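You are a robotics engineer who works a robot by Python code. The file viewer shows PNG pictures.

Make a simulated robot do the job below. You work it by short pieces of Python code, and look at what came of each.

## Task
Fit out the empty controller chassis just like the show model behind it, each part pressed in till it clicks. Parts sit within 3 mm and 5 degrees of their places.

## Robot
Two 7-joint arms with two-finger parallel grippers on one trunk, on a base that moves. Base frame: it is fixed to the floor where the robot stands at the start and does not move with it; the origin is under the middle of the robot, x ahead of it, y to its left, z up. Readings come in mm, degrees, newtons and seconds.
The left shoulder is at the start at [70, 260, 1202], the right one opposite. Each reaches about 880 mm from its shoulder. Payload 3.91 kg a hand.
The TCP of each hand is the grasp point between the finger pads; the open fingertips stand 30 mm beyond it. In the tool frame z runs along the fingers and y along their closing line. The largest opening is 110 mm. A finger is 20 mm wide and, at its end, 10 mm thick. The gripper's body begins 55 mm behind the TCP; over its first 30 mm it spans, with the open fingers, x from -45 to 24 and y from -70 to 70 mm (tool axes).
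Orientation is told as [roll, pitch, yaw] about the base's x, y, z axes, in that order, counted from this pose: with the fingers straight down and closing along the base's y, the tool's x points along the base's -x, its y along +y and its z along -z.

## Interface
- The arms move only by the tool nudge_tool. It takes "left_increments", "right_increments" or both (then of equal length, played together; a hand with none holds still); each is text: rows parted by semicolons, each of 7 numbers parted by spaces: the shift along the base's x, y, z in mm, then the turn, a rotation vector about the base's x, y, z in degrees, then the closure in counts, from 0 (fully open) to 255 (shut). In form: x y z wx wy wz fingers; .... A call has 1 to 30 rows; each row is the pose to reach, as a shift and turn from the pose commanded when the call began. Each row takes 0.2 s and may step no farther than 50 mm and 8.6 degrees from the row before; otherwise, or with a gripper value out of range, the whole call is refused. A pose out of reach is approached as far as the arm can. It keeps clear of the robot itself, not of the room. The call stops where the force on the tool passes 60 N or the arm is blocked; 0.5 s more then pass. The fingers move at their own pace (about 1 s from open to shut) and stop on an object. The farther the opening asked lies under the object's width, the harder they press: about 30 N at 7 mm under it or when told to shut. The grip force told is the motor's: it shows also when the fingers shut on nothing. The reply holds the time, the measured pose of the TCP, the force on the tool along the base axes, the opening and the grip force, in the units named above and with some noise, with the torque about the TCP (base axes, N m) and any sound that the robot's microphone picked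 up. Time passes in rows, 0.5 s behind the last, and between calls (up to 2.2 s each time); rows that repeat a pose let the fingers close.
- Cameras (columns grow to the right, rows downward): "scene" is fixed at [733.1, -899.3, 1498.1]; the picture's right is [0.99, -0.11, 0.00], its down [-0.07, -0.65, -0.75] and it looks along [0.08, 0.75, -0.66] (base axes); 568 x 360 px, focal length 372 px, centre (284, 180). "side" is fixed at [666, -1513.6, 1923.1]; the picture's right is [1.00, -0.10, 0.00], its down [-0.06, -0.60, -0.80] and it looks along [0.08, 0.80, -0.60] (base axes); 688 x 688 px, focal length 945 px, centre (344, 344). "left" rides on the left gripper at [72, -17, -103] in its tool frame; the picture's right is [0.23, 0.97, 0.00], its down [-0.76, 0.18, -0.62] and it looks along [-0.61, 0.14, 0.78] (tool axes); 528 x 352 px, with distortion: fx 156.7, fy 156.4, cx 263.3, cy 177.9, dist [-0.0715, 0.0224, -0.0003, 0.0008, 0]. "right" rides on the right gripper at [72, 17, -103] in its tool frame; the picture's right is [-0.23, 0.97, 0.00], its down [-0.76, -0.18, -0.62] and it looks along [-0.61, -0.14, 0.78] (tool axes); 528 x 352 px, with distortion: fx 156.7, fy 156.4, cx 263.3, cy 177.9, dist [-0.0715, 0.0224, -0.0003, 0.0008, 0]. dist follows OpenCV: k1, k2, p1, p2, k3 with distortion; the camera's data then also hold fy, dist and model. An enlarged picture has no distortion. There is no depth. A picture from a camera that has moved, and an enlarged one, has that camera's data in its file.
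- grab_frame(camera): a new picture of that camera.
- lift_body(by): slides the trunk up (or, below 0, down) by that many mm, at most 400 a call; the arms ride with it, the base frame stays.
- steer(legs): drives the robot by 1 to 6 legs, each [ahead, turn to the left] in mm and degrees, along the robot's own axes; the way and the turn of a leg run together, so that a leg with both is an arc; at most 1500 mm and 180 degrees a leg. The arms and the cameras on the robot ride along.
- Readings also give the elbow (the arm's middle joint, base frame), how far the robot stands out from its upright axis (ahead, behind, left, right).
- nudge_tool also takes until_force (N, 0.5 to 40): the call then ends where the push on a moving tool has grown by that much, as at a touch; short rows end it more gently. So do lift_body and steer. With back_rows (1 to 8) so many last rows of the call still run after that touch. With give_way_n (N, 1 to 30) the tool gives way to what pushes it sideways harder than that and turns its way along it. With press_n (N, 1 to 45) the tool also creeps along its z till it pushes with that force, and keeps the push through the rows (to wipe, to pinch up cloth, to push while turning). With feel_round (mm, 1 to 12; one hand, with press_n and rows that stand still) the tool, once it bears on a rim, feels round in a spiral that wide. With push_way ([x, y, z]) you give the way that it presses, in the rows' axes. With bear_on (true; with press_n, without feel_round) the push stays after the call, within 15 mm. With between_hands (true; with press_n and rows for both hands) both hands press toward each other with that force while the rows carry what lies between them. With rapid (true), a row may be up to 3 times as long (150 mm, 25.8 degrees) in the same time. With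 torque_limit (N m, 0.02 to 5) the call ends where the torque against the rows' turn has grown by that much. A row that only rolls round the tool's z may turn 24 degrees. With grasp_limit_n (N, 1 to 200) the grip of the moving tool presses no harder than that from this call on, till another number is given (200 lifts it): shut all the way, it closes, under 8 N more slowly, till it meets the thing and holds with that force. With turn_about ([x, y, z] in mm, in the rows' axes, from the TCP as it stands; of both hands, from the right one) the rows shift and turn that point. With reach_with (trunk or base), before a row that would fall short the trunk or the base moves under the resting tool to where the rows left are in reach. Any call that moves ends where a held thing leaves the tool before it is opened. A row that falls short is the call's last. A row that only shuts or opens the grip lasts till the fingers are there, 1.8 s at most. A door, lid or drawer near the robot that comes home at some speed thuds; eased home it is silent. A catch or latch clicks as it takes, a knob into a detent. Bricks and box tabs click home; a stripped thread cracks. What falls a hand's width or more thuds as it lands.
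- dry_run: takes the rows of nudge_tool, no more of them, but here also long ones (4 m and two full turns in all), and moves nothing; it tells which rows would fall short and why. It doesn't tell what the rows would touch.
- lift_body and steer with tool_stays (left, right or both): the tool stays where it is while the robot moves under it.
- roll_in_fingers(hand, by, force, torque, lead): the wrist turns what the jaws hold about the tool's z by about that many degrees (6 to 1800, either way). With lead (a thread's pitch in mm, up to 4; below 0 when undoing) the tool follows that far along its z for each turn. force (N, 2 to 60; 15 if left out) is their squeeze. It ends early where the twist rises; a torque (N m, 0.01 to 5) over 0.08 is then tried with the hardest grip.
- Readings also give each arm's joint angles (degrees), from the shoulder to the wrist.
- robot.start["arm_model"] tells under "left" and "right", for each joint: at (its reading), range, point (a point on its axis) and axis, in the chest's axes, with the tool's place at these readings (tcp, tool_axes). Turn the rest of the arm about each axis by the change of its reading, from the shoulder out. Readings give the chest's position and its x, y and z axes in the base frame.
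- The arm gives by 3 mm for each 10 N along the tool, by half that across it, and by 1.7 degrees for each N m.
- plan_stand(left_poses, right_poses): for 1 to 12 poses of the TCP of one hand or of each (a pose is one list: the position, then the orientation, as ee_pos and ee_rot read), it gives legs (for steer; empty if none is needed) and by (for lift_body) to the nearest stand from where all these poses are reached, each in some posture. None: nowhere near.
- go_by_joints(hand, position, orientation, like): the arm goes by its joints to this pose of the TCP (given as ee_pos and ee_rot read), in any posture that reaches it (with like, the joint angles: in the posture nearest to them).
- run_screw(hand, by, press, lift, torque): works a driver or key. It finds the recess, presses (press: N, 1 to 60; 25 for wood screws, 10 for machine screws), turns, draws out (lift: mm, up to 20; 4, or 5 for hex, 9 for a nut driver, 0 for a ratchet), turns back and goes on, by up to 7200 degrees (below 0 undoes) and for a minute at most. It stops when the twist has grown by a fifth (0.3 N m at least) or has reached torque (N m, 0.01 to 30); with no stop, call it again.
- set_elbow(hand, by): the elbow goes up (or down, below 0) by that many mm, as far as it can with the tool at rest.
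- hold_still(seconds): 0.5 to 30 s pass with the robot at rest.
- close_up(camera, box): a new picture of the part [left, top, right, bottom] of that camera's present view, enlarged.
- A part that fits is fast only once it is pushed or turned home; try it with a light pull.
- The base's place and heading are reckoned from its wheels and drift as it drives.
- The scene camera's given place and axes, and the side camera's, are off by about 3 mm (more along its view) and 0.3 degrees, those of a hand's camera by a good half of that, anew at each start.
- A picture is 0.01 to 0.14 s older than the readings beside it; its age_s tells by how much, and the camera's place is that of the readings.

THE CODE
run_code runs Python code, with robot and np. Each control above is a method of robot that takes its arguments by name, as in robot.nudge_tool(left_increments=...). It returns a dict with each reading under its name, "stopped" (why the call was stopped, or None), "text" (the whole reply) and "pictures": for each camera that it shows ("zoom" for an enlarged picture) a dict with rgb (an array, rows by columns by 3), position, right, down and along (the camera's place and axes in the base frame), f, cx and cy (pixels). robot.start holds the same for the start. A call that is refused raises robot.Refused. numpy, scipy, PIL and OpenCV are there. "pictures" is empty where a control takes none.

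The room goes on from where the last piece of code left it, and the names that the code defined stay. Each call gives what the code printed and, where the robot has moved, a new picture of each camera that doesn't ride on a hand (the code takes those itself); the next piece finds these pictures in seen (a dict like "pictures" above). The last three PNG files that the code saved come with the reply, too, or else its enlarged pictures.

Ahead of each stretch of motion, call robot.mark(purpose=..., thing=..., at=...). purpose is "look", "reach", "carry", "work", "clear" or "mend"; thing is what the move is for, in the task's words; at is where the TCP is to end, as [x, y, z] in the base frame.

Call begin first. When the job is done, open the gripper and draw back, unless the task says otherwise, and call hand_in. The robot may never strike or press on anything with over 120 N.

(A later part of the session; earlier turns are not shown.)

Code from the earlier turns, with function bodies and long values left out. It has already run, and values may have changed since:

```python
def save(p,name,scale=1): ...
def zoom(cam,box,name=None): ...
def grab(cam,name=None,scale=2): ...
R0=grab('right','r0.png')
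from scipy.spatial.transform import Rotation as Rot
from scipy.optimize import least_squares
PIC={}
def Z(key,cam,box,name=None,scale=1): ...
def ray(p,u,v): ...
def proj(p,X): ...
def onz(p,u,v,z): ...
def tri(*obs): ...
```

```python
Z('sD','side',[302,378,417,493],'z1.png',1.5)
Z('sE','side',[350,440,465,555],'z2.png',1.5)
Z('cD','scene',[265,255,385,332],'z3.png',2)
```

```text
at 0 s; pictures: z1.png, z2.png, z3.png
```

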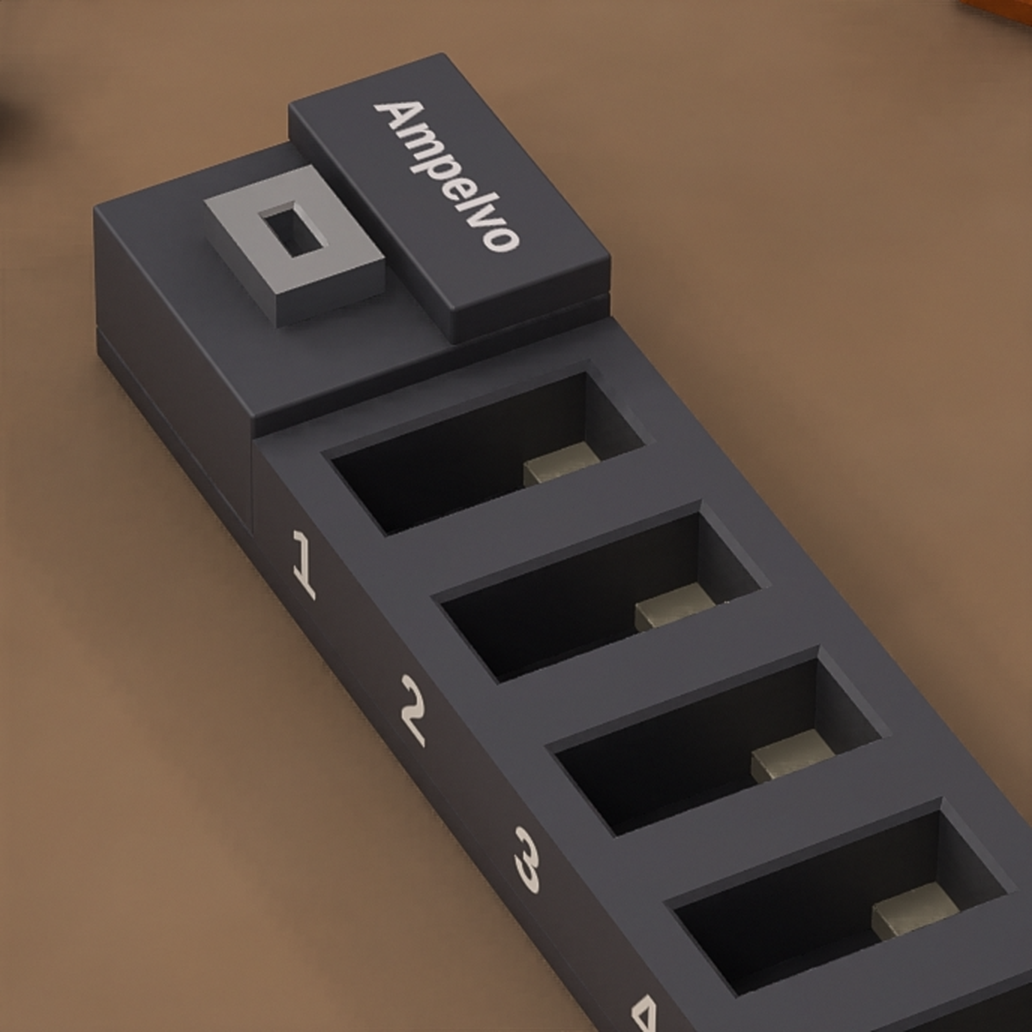

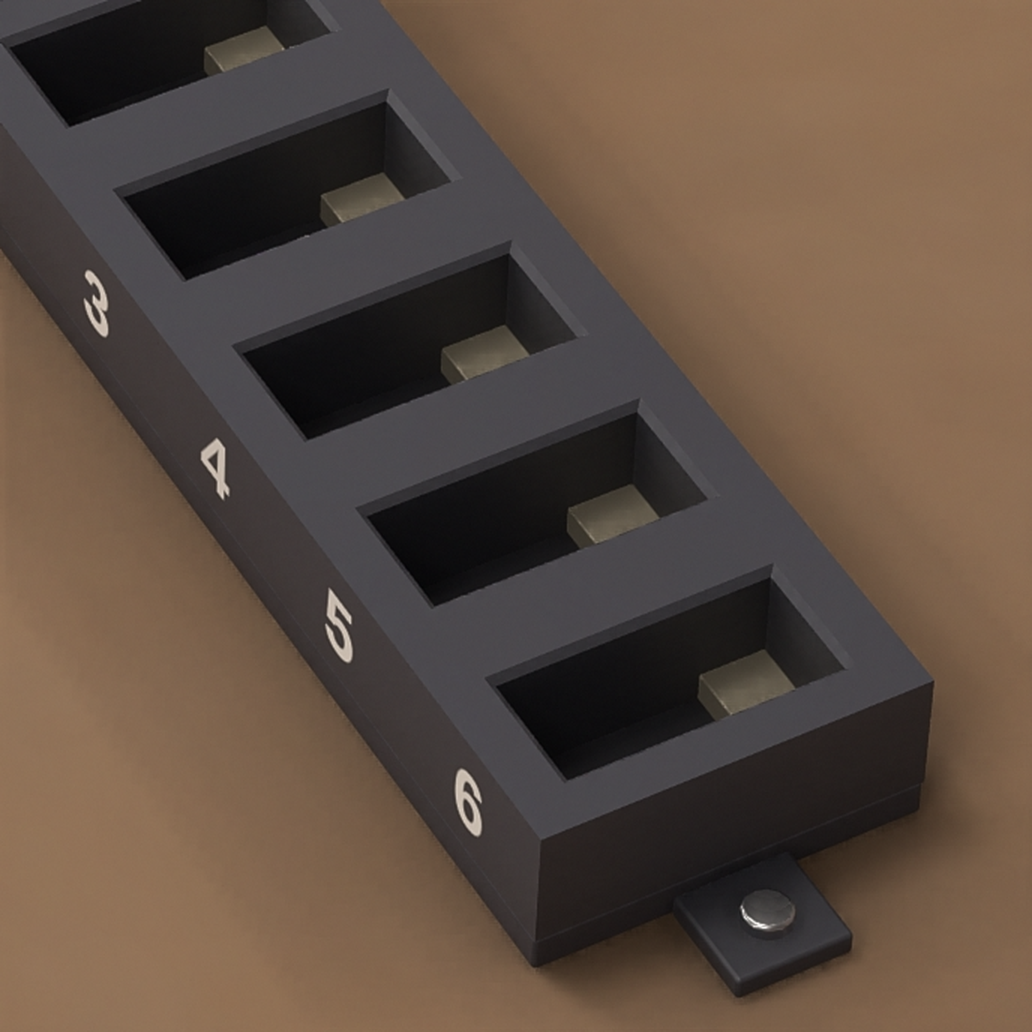

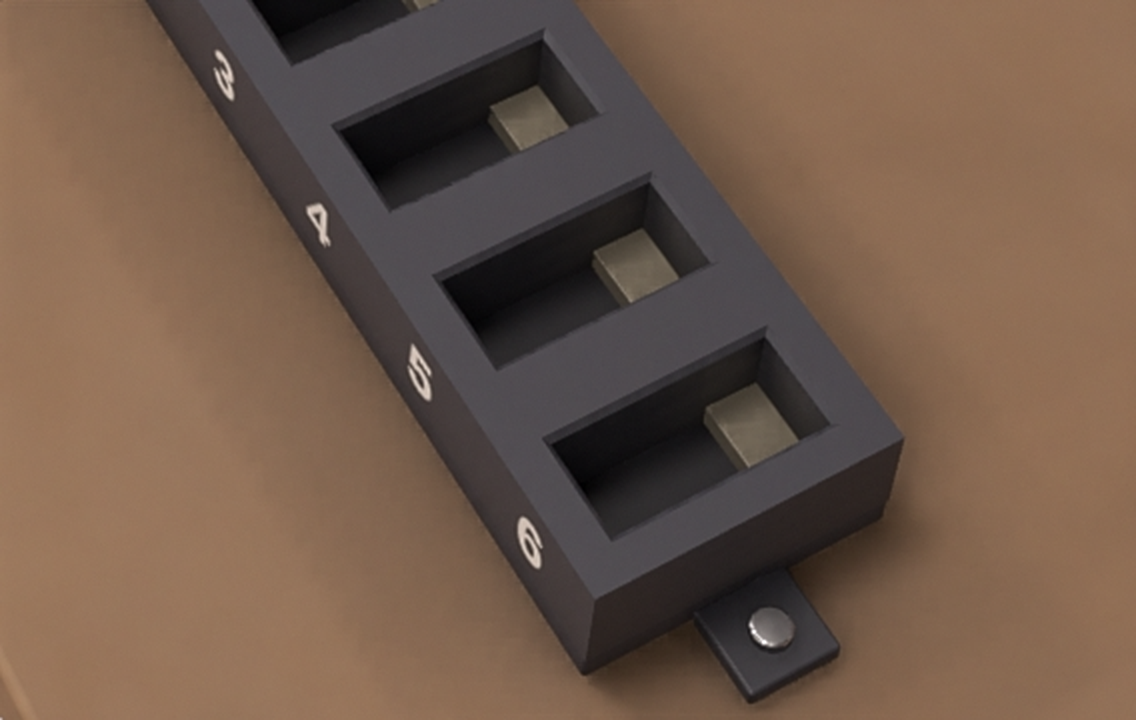

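```python
SC={'s':1.5,'c':2,'l':2,'r':2}
obs=[]
def O(pic,obj,**k):
    s=SC[pic[0]]
    for n,(u,v) in k.items(): obs.append((pic,obj,n,(u+.5)/s,(v+.5)/s))
O('sA','red',A=(122,516),B=(356,470),C=(322,415),D=(87,459),a=(126,759))
O('sA','yellow',A=(679,431),B=(731,300),C=(630,287),D=(575,416),a=(670,672))
O('sA','purple',D=(577,660),A=(635,608),B=(421,530),C=(363,580),d=(571,908))
O('sB','green',A=(245,336),B=(349,200),C=(254,180),D=(145,316),a=(262,582),d=(166,560))
O('sB','blue',A=(673,675),D=(644,744),C=(382,710),B=(413,642),d=(654,997))
O('cA','white',A=(100,236),D=(176,206),C=(279,292),B=(202,325))
O('cA','green',A=(510,430),B=(607,314),C=(528,296),D=(427,412),a=(539,632),d=(461,613))
O('cB','red',A=(225,408),B=(417,370),C=(388,324),D=(196,362),a=(231,606))
O('cB','yellow',A=(681,335),B=(720,231),C=(639,220),D=(597,323))
O('cB','purple',A=(650,487),B=(472,419),C=(424,460),D=(603,530))
O('cC','blue',A=(319,187),D=(292,245),C=(86,217),B=(114,160),d=(309,433))
O('lA','white',A=(546,107),D=(606,238),C=(387,345),B=(318,226),a=(614,98),d=(661,208))
O('lA','green',A=(104,556),D=(137,475),C=(362,623),B=(325,695),d=(259,413))
O('lC','blue',C=(377,110),B=(492,160),A=(498,339),D=(391,297),a=(670,244))
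O('rA','green',A=(272,393),D=(340,288),C=(538,346),B=(460,445),a=(131,331),d=(184,241))
O('rB','red',A=(265,296),D=(364,264),C=(361,408),a=(135,172),d=(217,141))
O('lB','red',A=(78,541),D=(187,543),d=(271,376))
O('sD','s1',D=(320,453),C=(588,359),B=(657,442),A=(386,538))
O('sD','s2',D=(429,597),C=(702,499),B=(773,586),A=(498,686))
O('sD','s3',D=(544,746),C=(820,645),B=(893,735),A=(615,838))
O('sD','s4',D=(664,902),C=(943,798),B=(1019,890),A=(737,998))
O('sE','s5',D=(357,509),C=(640,398),B=(719,496),A=(432,608))
O('sE','s6',D=(486,679),C=(774,564),B=(855,667),A=(565,782))
O('sE','end',A=(541,839),B=(934,682),a=(535,967))
O('cD','s4',D=(332,126),C=(545,30),B=(606,112),A=(389,212))
O('cD','s5',D=(433,276),C=(652,172),B=(717,263),A=(496,370))
O('cD','s6',D=(543,438),C=(767,326),B=(838,424),A=(611,541))
O('cD','end',A=(596,599),B=(904,437),a=(585,675))
O('rC','s1',A=(499,386),D=(560,354),C=(650,457),B=(590,487))
O('rC','s2',A=(399,443),D=(455,413),C=(548,510),B=(492,537))
O('rC','s3',A=(305,496),D=(356,467),C=(451,557),B=(400,584))
O('sD','fh',D=(204,201),C=(312,165),B=(385,258),A=(276,294))
O('cC','fh',D=(490,487),C=(578,457),B=(636,538),A=(547,571))
O('rC','fh',A=(644,353),D=(727,306),C=(765,355),B=(682,399))
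O('lC','fh',A=(135,372),D=(229,357),C=(301,430),B=(207,444))
# plugs: end dots
O('sA','k2',P=(911,129),Q=(979,169)); O('cB','k2',P=(847,102),Q=(902,132)); O('rB','k2',P=(682,602),Q=(603,636))
O('sC','o2',P=(578,355),Q=(665,323)); O('cB','o2',P=(892,531),Q=(961,505))
O('sC','o3',P=(461,732),Q=(562,766)); O('cC','o3',P=(1101,217))
O('cA','o1',P=(904,134),Q=(972,110)); O('lB','o1',P=(817,374),Q=(848,451)); O('rA','o1',P=(803,568),Q=(812,624))
O('lA','k1',P=(578,546),Q=(561,626)); O('rA','k1',P=(628,192),Q=(576,297)); O('sB','k1',P=(182,226))
print(tri(*[(PIC[o[0]],o[3],o[4]) for o in obs if o[1]=='green' and o[2]=='A']))
print(tri(*[(PIC[o[0]],o[3],o[4]) for o in obs if o[1]=='green' and o[2]=='d']))
SG={'a':(-1,-1),'b':(1,-1),'c':(1,1),'d':(-1,1)}
def Rz(d): return Rot.from_euler('z',d,degrees=True).as_matrix()
P0={'zt':[830.],'mod':[56.,22,66],'ch':[750,-190,10.],'slot':[60.,26,45,28],'end':[40.,40,22],'fh':[-10.,50,24,30,40],'plug':[10.,24]}
for n,y in dict(red=10,yellow=75,purple=140,green=65,blue=160,white=-70,k1=-20,k2=-50,o1=20,o2=20,o3=-30).items():
    pts=[onz(PIC[o[0]],o[3],o[4],880) for o in obs if o[1]==n and o[2].isupper()]
    P0[n]=list(np.mean(pts,0)[:2])+[y]
for c in ['side','scene','left','right']: P0[c]=[0.]*6
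def pack(P): return np.concatenate([np.array(v,float) for v in P.values()])
def unpack(x,P):
    o={};i=0
    for k,v in P.items(): o[k]=x[i:i+len(v)];i+=len(v)
    return o
def corr(p,c):
    M=np.stack([p['right'],p['down'],p['along']],1)
    U,_,Vt=np.linalg.svd(M); M=U@Vt
    M2=M@Rot.from_rotvec(np.radians(c[3:6])).as_matrix()
    q=dict(p); q['position']=p['position']+M@c[:3]; q['right'],q['down'],q['along']=M2.T
    return q
def pt(P,obj,n):
    zt=P['zt'][0]
    if n in 'PQ':
        l=np.array([P['plug'][0]*(-1 if n=='P' else 1),0,P['plug'][1]]); q=P[obj]
    else:
        su,sv=SG[n.lower()]; top=n.isupper()
        if obj[0]=='s':
            L,W,pi,H=P['slot']; l=np.array([su*L/2,sv*W/2-pi*(int(obj[1])-1),H]); q=P['ch']
        elif obj=='end':
            L,W,pi,H=P['slot']; e=P['end']; l=np.array([-e[0] if su<0 else e[1],-5*pi-e[2],H*top]); q=P['ch']
        elif obj=='fh':
            f=P['fh']; l=np.array([f[0]+su*f[2]/2,f[1]+sv*f[3]/2,f[4]]); q=P['ch']
        else:
            L,W,H=P['mod']; l=np.array([su*L/2,sv*W/2,H*top]); q=P[obj]
    return Rz(q[2])@l+[q[0],q[1],zt]
def res(x):
    P=unpack(x,P0); C={k:corr(p,P[p['cam']]) for k,p in PIC.items()}
    r=[(proj(C[o[0]],pt(P,o[1],o[2]))[0]-o[3:5])/0.7 for o in obs]
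    for c in ['side','scene']: r.append(P[c]/np.array([2.5,2.5,5,.25,.25,.25]))
    for c in ['left','right']: r.append(P[c]/np.array([1.5,1.5,2.5,.17,.17,.17]))
    return np.concatenate(r)
s=least_squares(res,pack(P0)); P=unpack(s.x,P0); sd=unpack(np.sqrt(np.diag(np.linalg.inv(s.jac.T@s.jac))),P0)
for k in P: print(k,P[k],'+-',sd[k])
r=s.fun[:2*len(obs)].reshape(-1,2)*.7
print('rms',np.sqrt((r**2).mean()))
for o,e in zip(obs,r):
    if np.abs(e).max()>1.3: print(o[:3],e)
```

```text
(array([630.34,   0.43, 846.61]), [0.85, 1.77, 0.83, 1.95])
(array([609.17,  11.19, 779.08]), [1.11, 2.19, 0.85, 2.13])
zt [779.05] +- [1.63]
mod [55.5  23.73 67.25] +- [0.15 0.09 0.2 ]
ch [ 804.95 -287.69   21.71] +- [1.31 1.16 0.08]
slot [59.33 27.31 46.1  32.59] +- [0.17 0.11 0.11 0.25]
end [39.78 39.94 23.06] +- [0.18 0.21 0.15]
fh [-12.24  59.59  24.09  32.04  48.26] +- [0.16 0.25 0.17 0.21 0.22]
plug [12.01 25.81] +- [0.08 0.24]
red [818.09  53.21  13.39] +- [1.46 1.21 0.22]
yellow [920.66  86.61  69.34] +- [1.62 1.33 0.21]
purple [873.54  -3.2  140.7 ] +- [1.51 1.21 0.25]
green [632.12  30.    63.96] +- [1.29 1.12 0.15]
blue [ 686.35 -132.46  162.33] +- [1.24 1.06 0.19]
white [542.14  84.76 -55.71] +- [1.29 1.17 0.2 ]
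k1 [627.84 101.79  -8.64] +- [1.34 1.21 0.82]
k2 [1014.62  233.02  -55.63] +- [1.87 1.58 0.93]
o1 [747.85 200.96  28.82] +- [1.5  1.38 0.74]
o2 [987.26  21.27  25.33] +- [1.71 1.34 0.91]
o3 [ 938.78 -123.99  -35.69] +- [1.57 1.23 1.03]
side [-0.37  1.31 -2.05  0.04  0.03  0.17] +- [1.78 1.48 3.8  0.04 0.06 0.06]
scene [ 0.73 -0.01  3.55 -0.03  0.05 -0.13] +- [1.35 1.34 2.18 0.05 0.06 0.06]
left [-0.57  0.97 -0.35  0.19 -0.03 -0.13] +- [1.29 1.12 1.52 0.08 0.08 0.07]
right [ 0.38 -0.95 -1.26 -0.   -0.11 -0.12] +- [1.06 1.05 1.47 0.07 0.07 0.06]
rms 0.46901454486009586
('sA', 'red', 'D') [1.32 0.36]
('lB', 'red', 'D') [-2.52 -1.18]
('rC', 's2', 'A') [-1.43  0.32]
('rC', 's3', 'A') [-1.8  -0.11]
('rC', 's3', 'C') [1.52 0.13]
at 0 s; pictures: none, as the robot has not moved
```

```python
CC={c:P[c].copy() for c in ['side','scene','left','right']}
def C(k): 
    p=PIC[k]; return corr(p,CC[p['cam']])
def T(*a):
    return tri(*[(C(k),(u+.5)/SC[k[0]],(v+.5)/SC[k[0]]) for k,u,v in a])
def OZ(k,u,v,z): return onz(C(k),(u+.5)/SC[k[0]],(v+.5)/SC[k[0]],z)
zt=P['zt'][0]
def height(k,ub,vb,ut,vt,z0):
    b=OZ(k,ub,vb,z0); o,d=ray(C(k),(ut+.5)/SC[k[0]],(vt+.5)/SC[k[0]])
    t=((b-o)[:2]@d[:2])/(d[:2]@d[:2]); return b,(o+t*d)
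Rt=Rz(P['ch'][2])
print('fuse top',T(('sA',555,75),('cB',570,61),('rB',862,445)))
print('stand corners',[OZ('sA',*q,zt) for q in [(441,218),(551,283),(667,222)]],height('sA',551,283,551,245,zt))
print('cover foot',[OZ('sB',*q,zt) for q in [(700,684),(783,724),(938,603)]])
print('cover plate',T(('sB',679,651),('cC',338,151),('lC',938,329)),T(('sB',784,698),('cC',417,191),('lC',886,376)))
for z in [8,9,10,11]: 
    q=np.array([OZ('sB',*q,zt+z) for q in [(679,651),(784,698),(958,564)]]); print(z,(q[0]+q[2])/2,np.linalg.norm(q[1]-q[0]),np.linalg.norm(q[2]-q[1]),np.degrees(np.arctan2(*(q[2]-q[1])[1::-1])))
S0=dict(robot.start['pictures']['side']); S0['cam']='side'; SCN=dict(robot.start['pictures']['scene'])
print('table',[ (onz(S0,*q,zt), Rt.T@onz(S0,*q,zt)) for q in [(181,316),(424,686),(431,246),(686,497)]])
print('leg',onz(S0,234,569,0),Rt.T@onz(S0,234,569,0),Rt.T@onz(S0,213,534,0))
b,t=height('sC',733,663,760,300,zt); print('pedestal',b,t,Rt.T@b)
Z('cX','scene',[0,0,300,360],'z1.png',2)
Z('sX','side',[0,0,300,300],'z2.png',1.5)
```

```text
fuse top (array([919.54, 249.9 , 821.26]), [0.36, 0.28, 0.08])
stand corners [array([892.42, 254.14, 779.05]), array([915.87, 222.04, 779.05]), array([948.18, 246.66, 779.05])] (array([915.87, 222.04, 779.05]), array([915.64, 222.07, 790.16]))
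cover foot [array([725.42, -46.79, 779.05]), array([742.55, -62.77, 779.05]), array([779.88, -22.85, 779.05])]
cover plate (array([721.17, -46.64, 788.64]), [0.2, 0.15, 0.08]) (array([742.8 , -66.17, 788.61]), [0.21, 0.21, 0.01])
8 [752.94 -32.2  787.05] 28.82431837783024 60.93826400110066 46.638269263571225
9 [752.86 -33.51 788.05] 28.798950218302355 60.884632495152566 46.63826926357126
10 [752.78 -34.81 789.05] 28.773582058774473 60.8310009892043 46.63826926357115
11 [752.7  -36.12 790.05] 28.74821389924652 60.77736948325596 46.638269263571125
table [(array([479.46, 131.57, 779.05]), array([494.12, -55.12, 779.05])), (array([ 845.31, -779.25,  779.05]), array([  497.1 , -1036.66,   779.05])), (array([1049.17,  362.  ,  779.05]), array([1108.66,  -51.78,  779.05])), (array([1334.83, -472.35,  779.05]), array([1065.42, -932.61,  779.05]))]
leg [535.8  101.64   0.  ] [ 535.39 -103.77    0.  ] [529.65  32.05   0.  ]
pedestal [998.36 -66.67 779.05] [998.26 -66.64 876.92] [ 902.89 -431.24  779.05]
at 0 s; pictures: z1.png, z2.png
```

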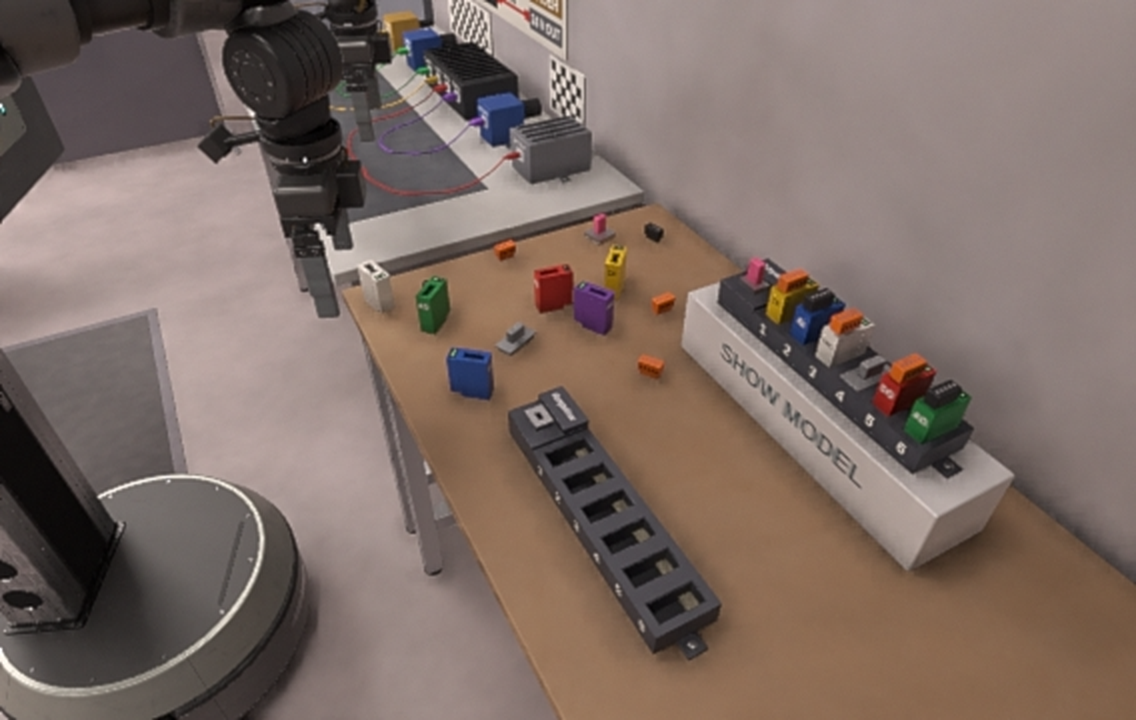

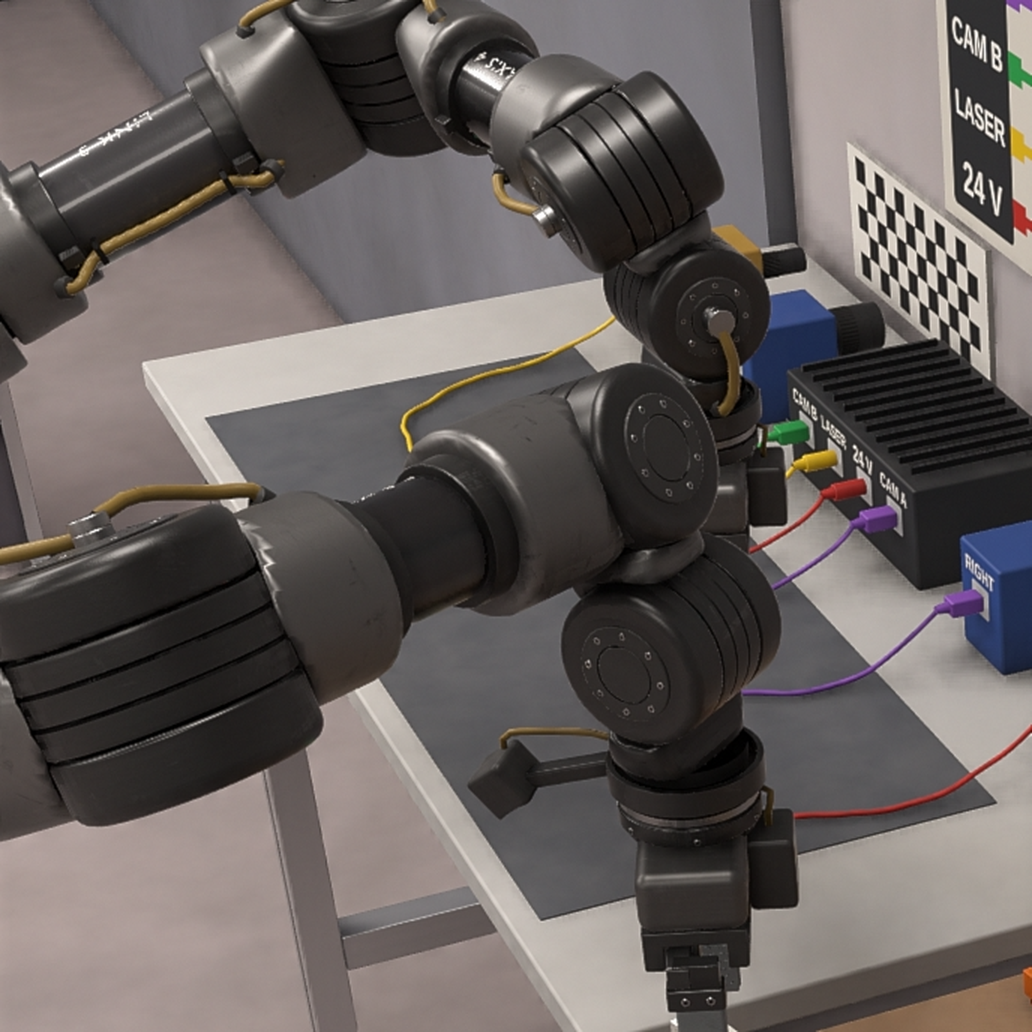

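```python
Z('sM','side',[455,280,570,395],'z1.png',1.5)
Z('sN','side',[520,335,635,450],'z2.png',1.5)
```

```text
at 0 s; pictures: z1.png, z2.png
```

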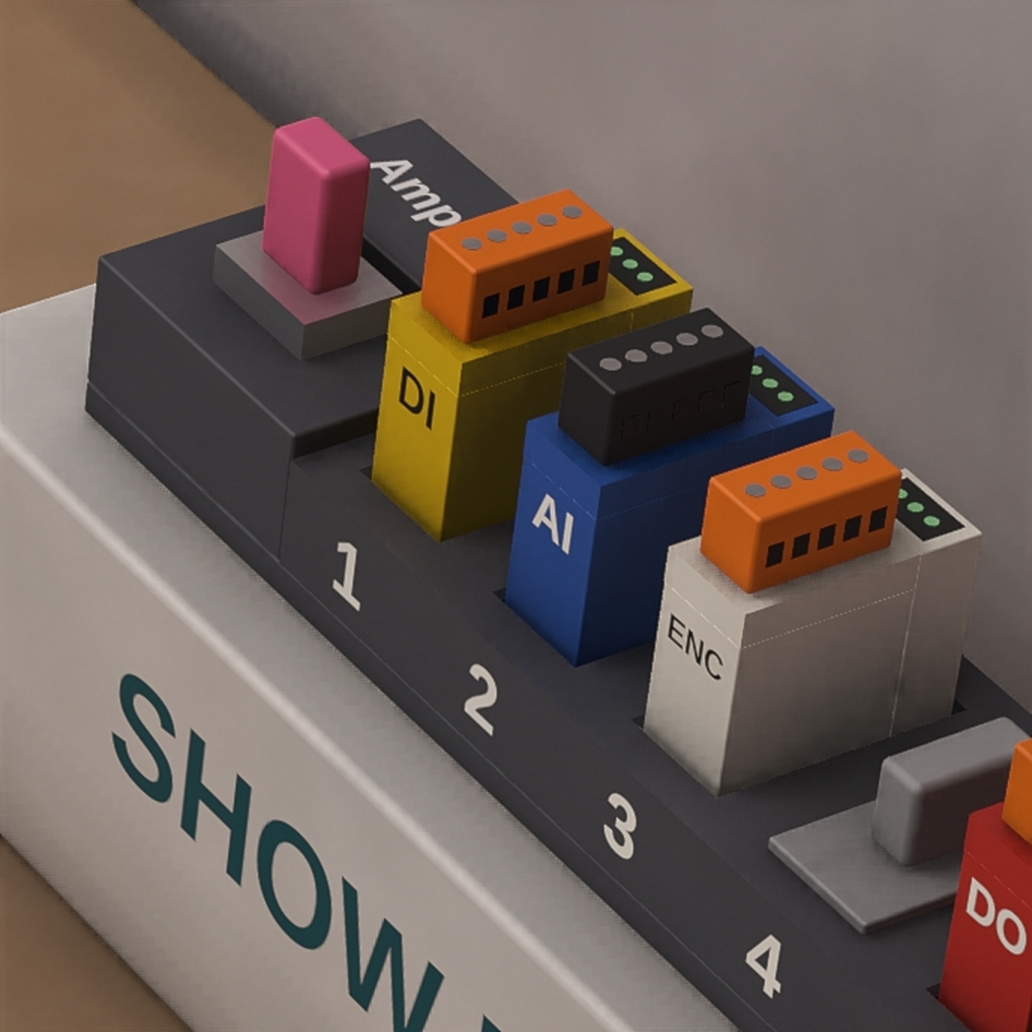

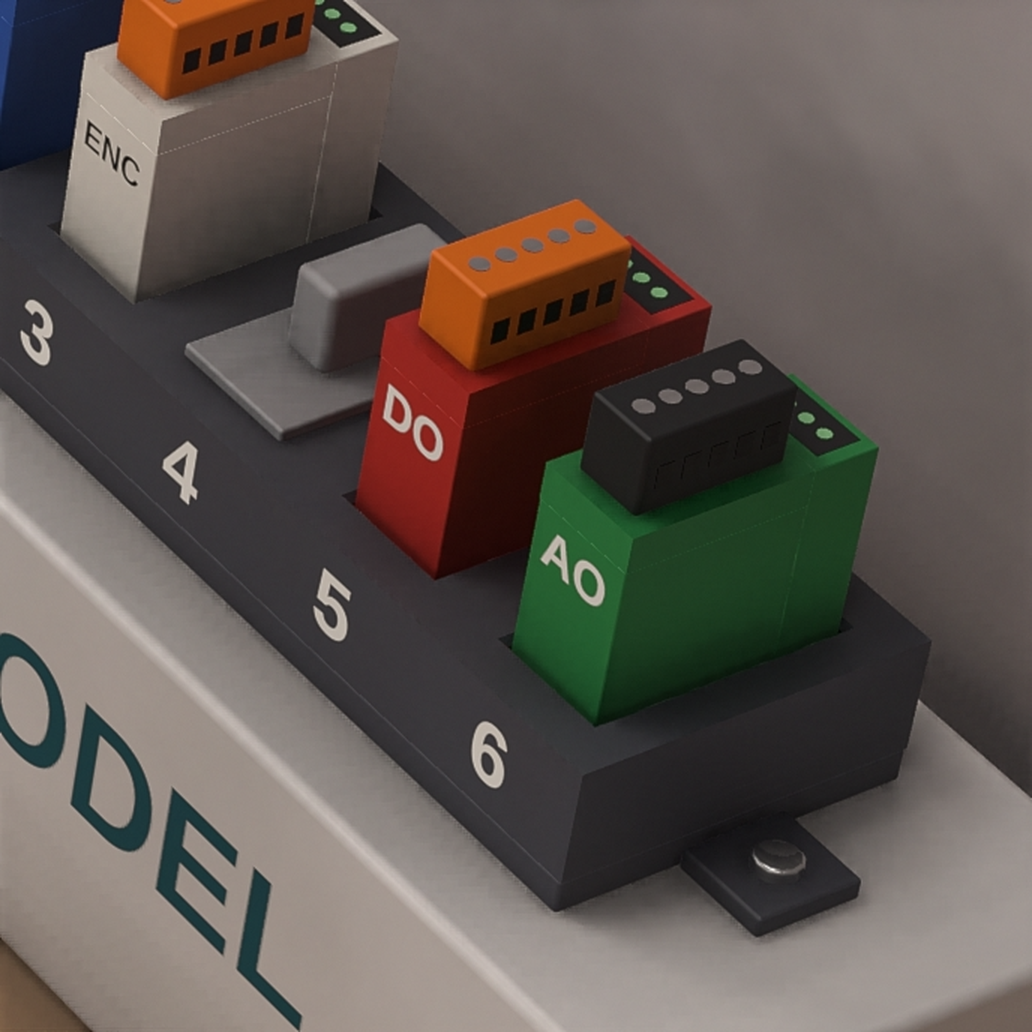

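```python
pi_=P['slot'][2]; Hc=P['slot'][3]; Lm,Wm,Hm=P['mod']; fh=P['fh']
def mres(x):
    X,Y,Z0,yaw,hm,hp,up,hf,hc=x
    L=[('sN',(556,912),(-39.8,-5*pi_-23.06,0)),('sN',(583,772),(-39.8,-5*pi_-23.06,Hc)),('sN',(931,641),(39.9,-5*pi_-23.06,Hc)),
       ('sM',(216,244),(fh[0]-12,fh[1]+16,fh[4])),('sM',(306,322),(fh[0]-12,fh[1]-16,fh[4])),
       ('sN',(634,539),(-Lm/2,-5*pi_-Wm/2,hm)),('sN',(879,448),(Lm/2,-5*pi_-Wm/2,hm)),('sN',(546,461),(-Lm/2,-5*pi_+Wm/2,hm)),
       ('sM',(463,363),(-Lm/2,-Wm/2,hm)),('sM',(693,288),(Lm/2,-Wm/2,hm)),('sM',(390,300),(-Lm/2,Wm/2,hm)),
       ('sM',(522,228),(up,0,hp)),('sM',(662,347),(up,-pi_,hp)),('sM',(807,473),(up,-2*pi_,hp)),('sN',(698,386),(up,-5*pi_,hp)),
       ('sM',(321,143),(fh[0],fh[1],hf)),('sN',(185,347),(-30.4,-3*pi_+14.4,hc)),('sN',(282,432),(-30.4,-3*pi_-14.4,hc))]
    return np.concatenate([proj(C(k),Rz(yaw)@np.array(l)+[X,Y,Z0])[0]-(np.array(uv)+.5)/1.5 for k,uv,l in L])
s=least_squares(mres,[1100,-170,877,21,75,92,-6,80,35]); print(s.x,np.abs(s.fun).max()); MODEL=s.x
def loc(n,X): q=P[n]; return Rz(q[2]).T@(X-[q[0],q[1],zt])
print('socket white',[loc('white',OZ('lA',*q,zt+Hm)) for q in [(414,215),(539,151),(573,217),(450,275)]])
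print('socket inner',[loc('white',OZ('lA',*q,zt+Hm-1.2)) for q in [(421,218),(536,159),(565,214),(452,269)]])
print('socket red',[loc('red',OZ('sA',*q,zt+Hm)) for q in [(119,469),(247,445),(266,475),(137,499)]])
print('plug o3',[loc('o3',OZ('sC',*q,zt+25.5)) for q in [(425,746),(456,707),(600,754),(568,793)]],[loc('o3',OZ('sC',*q,zt)) for q in [(441,837),(556,876),(575,852)]])
print('fuse',[OZ('sA',*q,821)-[919.5,249.9,0] for q in [(512,80),(571,53),(600,69),(540,97)]])
cv0=np.array([752.8,-34.3,zt]); print('handle',[Rz(46.9).T@(OZ('sB',*q,zt+9.6)-cv0) for q in [(760,621),(796,639),(879,580)]],height('sB',796,639,794,573,zt+9.6))
AM=robot.start['arm_model']
def rodr(a,t):
    K=np.array([[0,-a[2],a[1]],[a[2],0,-a[0]],[-a[1],a[0],0]]); return np.eye(3)+np.sin(t)*K+(1-np.cos(t))*K@K
ARM={h:dict(at=np.array(AM[h]['at']),rg=np.array(AM[h]['range']),pt=np.array(AM[h]['point']),ax=np.array(AM[h]['axis'])/np.linalg.norm(AM[h]['axis'],axis=1)[:,None],tcp=np.array(AM[h]['tcp']),R=np.array(AM[h]['tool_axes']).T) for h in AM}
def fk(h,q):
    A=ARM[h]; R=np.eye(3); t=np.zeros(3); pts=[];axs=[]
    for i in range(7):
        pts.append(R@A['pt'][i]+t); axs.append(R@A['ax'][i])
        Ri=rodr(A['ax'][i],np.radians(q[i]-A['at'][i])); t=t+R@(A['pt'][i]-Ri@A['pt'][i]); R=R@Ri
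    return R@A['tcp']+t,R@A['R'],np.array(pts),np.array(axs)
R_DOWN=np.diag([-1.,1,-1])
def ik(h,p,yaw,q0=None,n=60,marg=2):
    A=ARM[h]; q=(A['at'] if q0 is None else np.array(q0)).astype(float).copy(); Rg=Rz(yaw)@R_DOWN
    lo=A['rg'][:,0]+marg; hi=A['rg'][:,1]-marg; lo=lo.copy();hi=hi.copy(); lo[6]=-999;hi[6]=999
    for it in range(n):
        x,R,pts,axs=fk(h,q); e=np.r_[(p-x)/300,Rot.from_matrix(Rg@R.T).as_rotvec()]
        if np.linalg.norm(e)<1e-3 and it>0: break
        J=np.vstack([np.cross(axs,x-pts).T/300,axs.T]); w=np.ones(7)
        for _ in range(2):
            Jw=J*w; dq=w*(Jw.T@np.linalg.solve(Jw@Jw.T+1e-3*np.eye(6),e))
            bad=((q<=lo+1e-6)&(dq<0))|((q>=hi-1e-6)&(dq>0))
            if not bad.any(): break
            w[bad]=0
        dq=np.degrees(dq); dq*=min(1,15/np.abs(dq).max()); q=np.clip(q+dq,lo,hi)
    return q,np.linalg.norm(e)*300
for dz in [-250,-350,-450]:
    print('dz',dz,'  (right arm; j7 at yaw 0 / elbow angle)')
    for x in range(850,150,-100):
        row=[]
        for y in range(400,-701,-100):
            q,e=ik('right',np.array([x,y,dz]),0); row.append('%4d/%3d'%(q[6],q[3]) if e<1 else '    .   ')
        print(x,' '.join(row))
```

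```text
[1101.98 -170.49  880.57   21.67   74.62   92.99   -7.13   78.9    34.83] 1.8311925001931542
socket white [array([ 7.8 , -6.18, 67.25]), array([-22.64,  -6.19,  67.25]), array([-23.15,   6.12,  67.25]), array([ 7.06,  5.67, 67.25])]
socket inner [array([ 7.17, -5.27, 66.05]), array([-21.02,  -5.31,  66.05]), array([-21.55,   5.04,  66.05]), array([ 6.44,  4.87, 66.05])]
socket red [array([-22.56,   6.07,  67.25]), array([ 7.76,  5.69, 67.25]), array([ 7.86, -7.02, 67.25]), array([-22.52,  -6.51,  67.25])]
plug o3 [array([-16.53,  -7.97,  25.5 ]), array([-16.9 ,   7.31,  25.5 ]), array([16.88,  8.12, 25.5 ]), array([16.87, -7.16, 25.5 ])] [array([-13.08,  -5.06,   0.  ]), array([14.13, -4.61,  0.  ]), array([14.05,  4.7 ,  0.  ])]
fuse [array([-10.61,  -0.15, 821.  ]), array([  5.47,  10.91, 821.  ]), array([ 11.6 ,   2.76, 821.  ]), array([ -4.77,  -8.67, 821.  ])]
handle [array([-11.79,   7.25,   9.6 ]), array([-12.03,  -3.11,   9.6 ]), array([15.72, -4.26,  9.6 ])] (array([746.86, -45.21, 788.65]), array([746.81, -45.21, 806.8 ]))
dz -250   (right arm; j7 at yaw 0 / elbow angle)
850     .        .        .        .        .        .        .        .        .        .        .        .   
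750     .        .        .        .        .        .        .        .        .        .        .        .   
650     .        .        .        .     147/ 30  143/ 50  138/ 60  129/ 61  116/ 54   98/ 33     .        .   
550     .        .        .        .     169/ 74  166/ 88  159/ 94  148/ 95  133/ 90  115/ 78   95/ 57     .   
450     .        .        .     188/ 82  191/101  188/113  179/120  164/121  146/115  125/103  103/ 85   81/ 59
350     .        .        .     209/102  213/121  212/135  198/142     .     158/137  132/124     .        .   
250     .        .        .        .     239/136     .        .        .        .        .     107/120   84/ 96
dz -350   (right arm; j7 at yaw 0 / elbow angle)
850     .        .        .        .        .        .        .        .        .        .        .        .   
750     .        .        .        .        .        .        .        .        .        .        .        .   
650     .        .        .        .        .     142/ 44  138/ 55  129/ 56  117/ 49  103/ 27     .        .   
550     .        .        .        .     166/ 69  164/ 83  156/ 89  145/ 90  131/ 85  116/ 74   99/ 54     .   
450     .        .        .     184/ 76  186/ 95  183/107  174/114  159/114  142/109  123/ 99  104/ 82   86/ 57
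350     .        .        .     204/ 96  207/114  205/127  194/135  175/135  151/129  127/117  105/100   85/ 78
250     .        .        .        .     232/129     .        .        .        .     127/132  101/113   79/ 89
dz -450   (right arm; j7 at yaw 0 / elbow angle)
850     .        .        .        .        .        .        .        .        .        .        .        .   
750     .        .        .        .        .        .        .        .        .        .        .        .   
650     .        .        .        .        .     138/ 21  133/ 39  125/ 41  115/ 32     .        .        .   
550     .        .        .        .     159/ 56  157/ 71  150/ 79  140/ 80  128/ 75  114/ 63  100/ 41     .   
450     .        .        .     176/ 64  178/ 84  174/ 96  165/103  151/103  135/ 99  120/ 89  105/ 73   91/ 47
350     .        .        .     195/ 84  196/102  192/114  181/121  162/122  140/117  121/107  104/ 92   91/ 70
250     .        .        .        .     218/115  217/129  204/136  173/137  140/131  117/120   99/104   85/ 84
at 0 s; pictures: none, as the robot has not moved
```

```python
def ikc(h,p,yaw,q0,iters=25):
    # IK with null-space push away from the limits
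    A=ARM[h]; q,e=ik(h,p,yaw,q0)
    if e>1: return q,e,-99
    mid=A['rg'].mean(1); half=(A['rg'][:,1]-A['rg'][:,0])/2
    for it in range(iters):
        x,R,pts,axs=fk(h,q); J=np.vstack([np.cross(axs,x-pts).T/300,axs.T]); n=np.linalg.svd(J)[2][-1]
        m=half-np.abs(q-mid); g=-np.sign(q-mid)/np.maximum(m,3)**3; g[6]=0
        q2,e2=ik(h,p,yaw,q+np.sign(g@n)*n*4)
        m2=half-np.abs(q2-mid)
        if e2>1 or (1/m2[:6]**2).sum()>=(1/m[:6]**2).sum(): break
        q=q2
    return q,e,(half-np.abs(q-mid))[:6].min()
import time; t0=time.time()
for dz in [-330,-450,-560]:
    print('dz',dz,' az:',list(range(-60,136,15)))
    for r in [620,590,550,450,350,250,200,150]:
        row={}
        for seq in [range(0,136,15),range(0,-61,-15)]:
            q=ARM['left']['at']
            for az in seq:
                q2,e,m=ikc('left',np.array([70+r*np.cos(np.radians(az)),260+r*np.sin(np.radians(az)),dz]),0,q)
                if e<1: q=q2
                row[az]='%3d/%3d'%(m,q[6]) if e<1 else '   .   '
        print(r,' '.join(row[a] for a in sorted(row)))
print(time.time()-t0)
print(robot.dry_run(left_increments="50 200 -230 0 0 -30 0; -300 200 -230 0 0 -60 0; -400 170 -350 0 0 -60 0")['text'])
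```

```text
dz -330  az: [-60, -45, -30, -15, 0, 15, 30, 45, 60, 75, 90, 105, 120, 135]
620    .       .       .     15/141  17/124  17/108  16/ 93  16/ 77  15/ 61  14/ 45  45/ 67  18/ 36  17/ 10   7/-21
590    .       .      8/160  20/148  19/133  20/118  18/102  16/ 86  14/ 69  12/ 52  40/ 87  24/ 45  13/ 25   2/ 23
550    .      2/177  14/171  23/158  21/142  20/126  18/110  16/ 94  11/ 76  25/ 69  35/ 87  24/ 61  11/ 41    .   
450    .     11/201  23/189  23/173  22/158  19/142  17/126  13/110  14/ 95  34/ 92  28/ 88  34/ 87  15/ 83    .   
350   3/232  15/218  19/203  19/188  19/173  19/158  15/142   9/127  19/113  19/101  18/ 89  19/ 78  19/ 66   3/ 52
250    .       .       .       .       .       .       .       .       .       .       .       .       .       .   
200    .       .       .       .       .       .       .       .       .       .       .       .       .       .   
150    .       .       .       .       .       .       .       .       .       .       .       .       .       .   
dz -450  az: [-60, -45, -30, -15, 0, 15, 30, 45, 60, 75, 90, 105, 120, 135]
620    .       .       .       .       .       .      2/108   7/ 94  14/ 82  24/ 72  35/ 86  16/111   6/102    .   
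590    .       .      2/158  16/137  23/123  25/109  26/ 96  28/ 83  30/ 71  39/ 66  50/ 89  28/121   9/128    .   
550    .       .     12/157  23/146  23/132  25/119  26/104  27/ 90  30/ 78  40/ 72  52/ 90  40/107  20/111  10/106
450    .     11/188  23/178  24/163  26/149  26/134  27/119  27/104  32/ 92  49/ 90  45/ 89  44/ 91  31/ 88  16/ 80
350   6/216  15/205  22/190  24/176  23/161  25/146  25/131  27/117  32/105  31/ 97  31/ 90  31/ 83  32/ 74  21/ 64
250   7/234  16/219  16/204  16/189  16/175  16/160  16/145  16/130  15/116  15/103  15/ 90  15/ 77  15/ 63  16/ 49
200   6/244   8/228   8/213   8/198   8/183   8/168   8/153   8/138   9/122   9/106   9/ 90   9/ 73   9/ 57   8/ 41
150   2/257   2/241   2/225   2/209   2/194   3/178   3/162   3/146   3/129   3/110   3/ 90   3/ 69   3/ 49   2/ 31
dz -560  az: [-60, -45, -30, -15, 0, 15, 30, 45, 60, 75, 90, 105, 120, 135]
620    .       .       .       .       .       .       .       .       .       .       .       .       .       .   
590    .       .       .       .       .       .       .       .       .       .       .       .       .       .   
550    .       .       .     13/137  18/125  22/113  25/100  28/ 91  32/ 82  36/ 77  41/ 85  34/ 98  20/105  10/101
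450   4/162  11/165  22/158  27/146  30/134  32/121  33/107  38/ 97  44/ 88  58/ 84  60/ 89  48/ 93  35/ 93  27/ 89
350  10/193  19/184  25/171  27/157  29/144  32/131  35/118  40/106  48/ 97  48/ 92  48/ 89  48/ 86  40/ 81  33/ 75
250  16/205  20/192  23/179  25/165  28/151  32/138  35/125  34/113  34/103  33/ 96  33/ 89  33/ 82  34/ 75  34/ 66
200  14/208  19/195  21/181  24/167  28/154  29/141  29/128  28/116  28/106  28/ 97  27/ 89  27/ 81  28/ 72  28/ 63
150  13/210  16/196  22/183  24/169  24/156  24/143  24/130  24/118  23/107  23/ 98  23/ 89  23/ 80  23/ 70  23/ 61
2.4687130451202393
every row is in reach
at 0 s; pictures: scene, side
```

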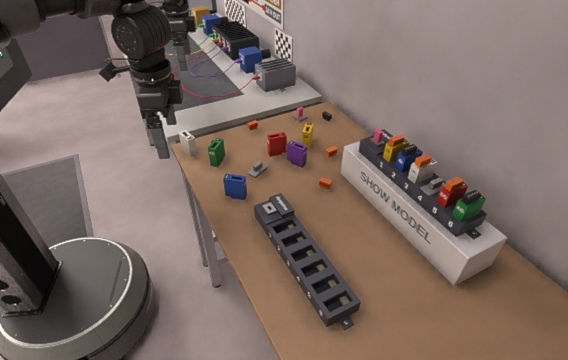

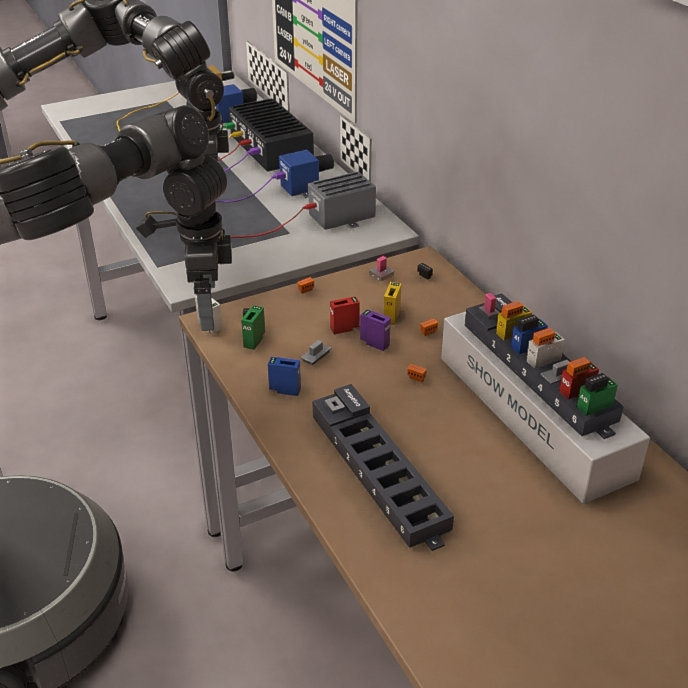

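```python
print('blue thing leg',onz(R0,129,181,0),'far table leg',onz(R0,196,147,0),'table far corner',onz(R0,126,220,zt))
Z('rX','right',[0,60,264,300],'z1.png',2)
TH=P['ch'][2]
def W(U,V,z=0): return Rt@np.array([U,V,z],float)
def chassis(u,v,z): return Rt@np.array([u,v,z],float)+[P['ch'][0],P['ch'][1],zt]
PART={n:np.array(P[n]) for n in ['red','yellow','purple','green','blue','white','k1','k2','o1','o2','o3']}
PART['fuse']=np.array([920.0,250.3,35.5]); PART['cover']=np.array([752.8,-34.3,46.9])
sh=W(448,-315); hd=-38.
ctr=sh-Rz(hd)@[70,260,0]; print('centre',ctr,np.degrees(np.arctan2(ctr[1],ctr[0])),np.linalg.norm(ctr))
def rel(X,tz): return Rz(hd).T@(np.array(X)-ctr)-[0,0,tz]
jobs=[('fuse',zt+50,-180,chassis(fh[0],fh[1],87),-90),('yellow',zt+65,-90,chassis(0,0,72),-90),('blue',zt+65,-270,chassis(0,-pi_,72),-270),('white',zt+65,-90,chassis(0,-2*pi_,72),-90),
 ('cover',zt+43,-180,chassis(0,-3*pi_,68),-180),('red',zt+65,-90,chassis(0,-4*pi_,72),-90),('green',zt+65,-90,chassis(0,-5*pi_,72),-90),
 ('o1',zt+41,-90,chassis(-7,0,108),-90),('k1',zt+41,-90,chassis(-7,-pi_,108),-90),('o2',zt+41,-90,chassis(-7,-2*pi_,108),-90),('o3',zt+41,-90,chassis(-7,-4*pi_,108),-90),('k2',zt+41,90,chassis(-7,-5*pi_,108),-90)]
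q=ARM['left']['at']; p0=np.array(robot.start['left_ee_pos']); allrows=[]
for n,zg,dy,X,yp in jobs:
    tz=1260 if n=='k2' else 1400
    g=np.r_[PART[n][:2],zg]; yg=PART[n][2]+dy-hd; ypl=yp+TH-hd; out=[]
    for X_,y_ in [(g+[0,0,90],yg),(g,yg),(g+[0,0,90],yg),(X+[0,0,80],ypl),(X,ypl)]:
        r_=rel(X_,tz); q,e,m=ikc('left',r_,y_,q); out.append('e%.0f m%.0f j7 %.0f'%(e,m,(q[6]+180)%360-180))
        allrows.append(' '.join('%.1f'%v for v in [*(r_+[0,0,1201]-p0),0,0,y_])+' 0')
    print(n,'yaw %.0f -> %.0f'%(yg,ypl),out)
for a,b in [(0,30),(30,60)]:
    r=robot.dry_run(left_increments=';'.join(allrows[a:b])); print(r['text'])
print(r.keys())
```

```text
blue thing leg [ 1139.13 -1790.54     0.  ] far table leg [ 957.43 -914.66    0.  ] table far corner [ 905.51 -952.34  779.05]
centre [ 317.51 -288.72    0.  ] -42.28115807942287 429.15504788188025
fuse yaw -106 -> -30 ['e0 m58 j7 -26', 'e0 m40 j7 -27', 'e0 m58 j7 -26', 'e0 m19 j7 129', 'e0 m29 j7 114']
yellow yaw 17 -> -30 ['e0 m43 j7 108', 'e0 m50 j7 104', 'e0 m43 j7 108', 'e0 m26 j7 126', 'e0 m31 j7 113']
blue yaw -70 -> -210 ['e0 m6 j7 82', 'e0 m24 j7 57', 'e0 m6 j7 82', 'e0 m25 j7 -55', 'e0 m29 j7 -67']
white yaw -108 -> -30 ['e0 m13 j7 -51', 'e0 m29 j7 -38', 'e0 m13 j7 -51', 'e0 m25 j7 124', 'e0 m28 j7 112']
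cover yaw -95 -> -120 ['e0 m20 j7 17', 'e0 m36 j7 7', 'e0 m20 j7 17', 'e0 m27 j7 32', 'e0 m29 j7 21']
red yaw -39 -> -30 ['e0 m32 j7 61', 'e0 m46 j7 56', 'e0 m32 j7 61', 'e0 m26 j7 119', 'e0 m29 j7 108']
green yaw 12 -> -30 ['e0 m10 j7 96', 'e0 m26 j7 98', 'e0 m10 j7 96', 'e0 m26 j7 115', 'e0 m27 j7 101']
o1 yaw -23 -> -30 ['e0 m44 j7 66', 'e0 m55 j7 66', 'e0 m44 j7 66', 'e0 m24 j7 132', 'e0 m27 j7 120']
k1 yaw -61 -> -30 ['e0 m21 j7 18', 'e0 m37 j7 22', 'e0 m21 j7 18', 'e0 m23 j7 131', 'e0 m28 j7 121']
o2 yaw -27 -> -30 ['e0 m35 j7 63', 'e0 m44 j7 59', 'e0 m34 j7 63', 'e0 m24 j7 130', 'e0 m28 j7 120']
o3 yaw -88 -> -30 ['e0 m31 j7 26', 'e0 m38 j7 17', 'e0 m31 j7 26', 'e0 m26 j7 124', 'e0 m27 j7 114']
k2 yaw 72 -> -30 ['e0 m16 j7 123', 'e0 m36 j7 137', 'e0 m16 j7 123', 'e0 m23 j7 129', 'e0 m23 j7 125']
Traceback (most recent call last):
  File "code14", line 24, in <module>
    r=robot.dry_run(left_increments=';'.join(allrows[a:b])); print(r['text'])
Refused: row 19 goes too far
at 0 s; pictures: scene, side, z1.png
```

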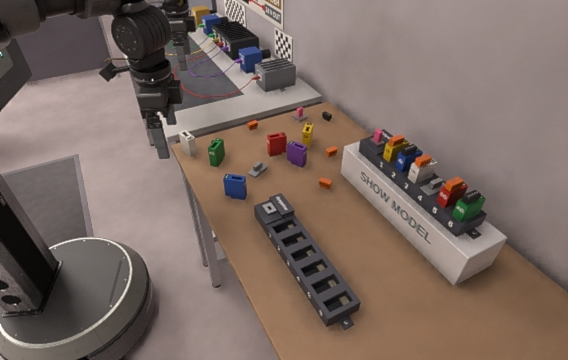

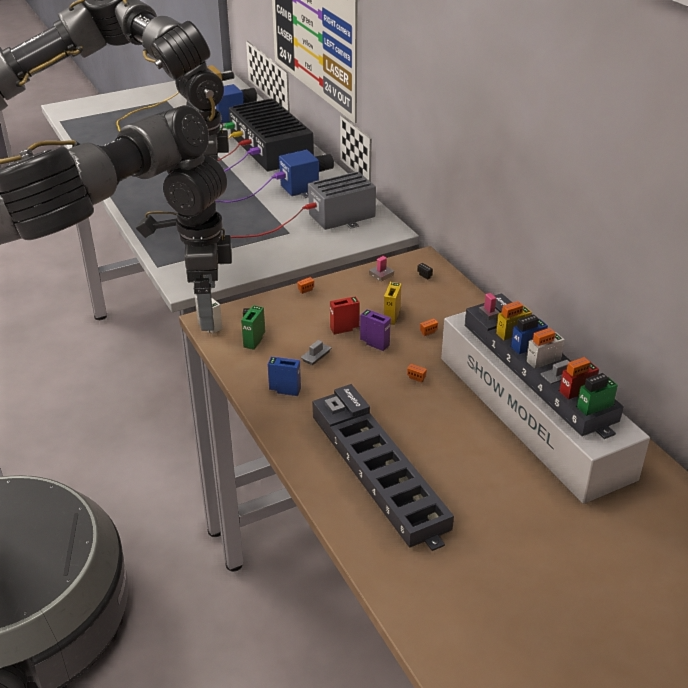

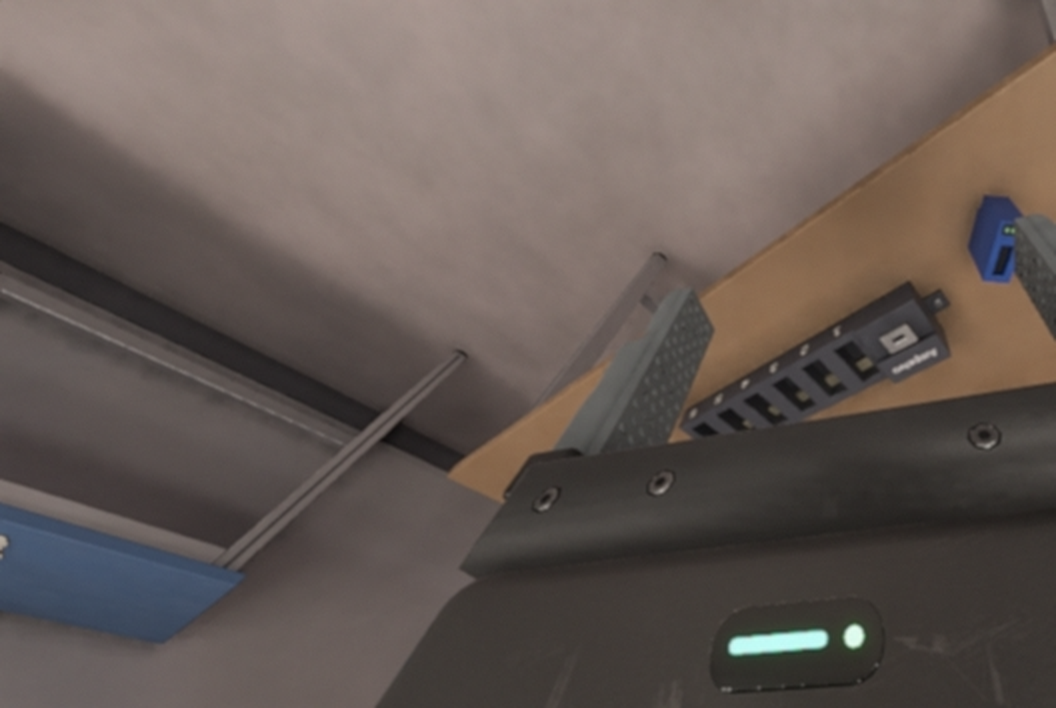

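```python
for a in range(0,60,10):
    r=robot.dry_run(left_increments=';'.join(['0 0 -250 0 0 -30 0']+allrows[a:a+10])); print(a,r['text'])
print(r.keys())
```

```text
0 every row is in reach
10 every row is in reach
20 every row is in reach
30 every row is in reach
40 every row is in reach
50 every row is in reach
dict_keys(['stopped', 'text', 'every row is in reach', 'pictures'])
at 0 s; pictures: scene, side
```

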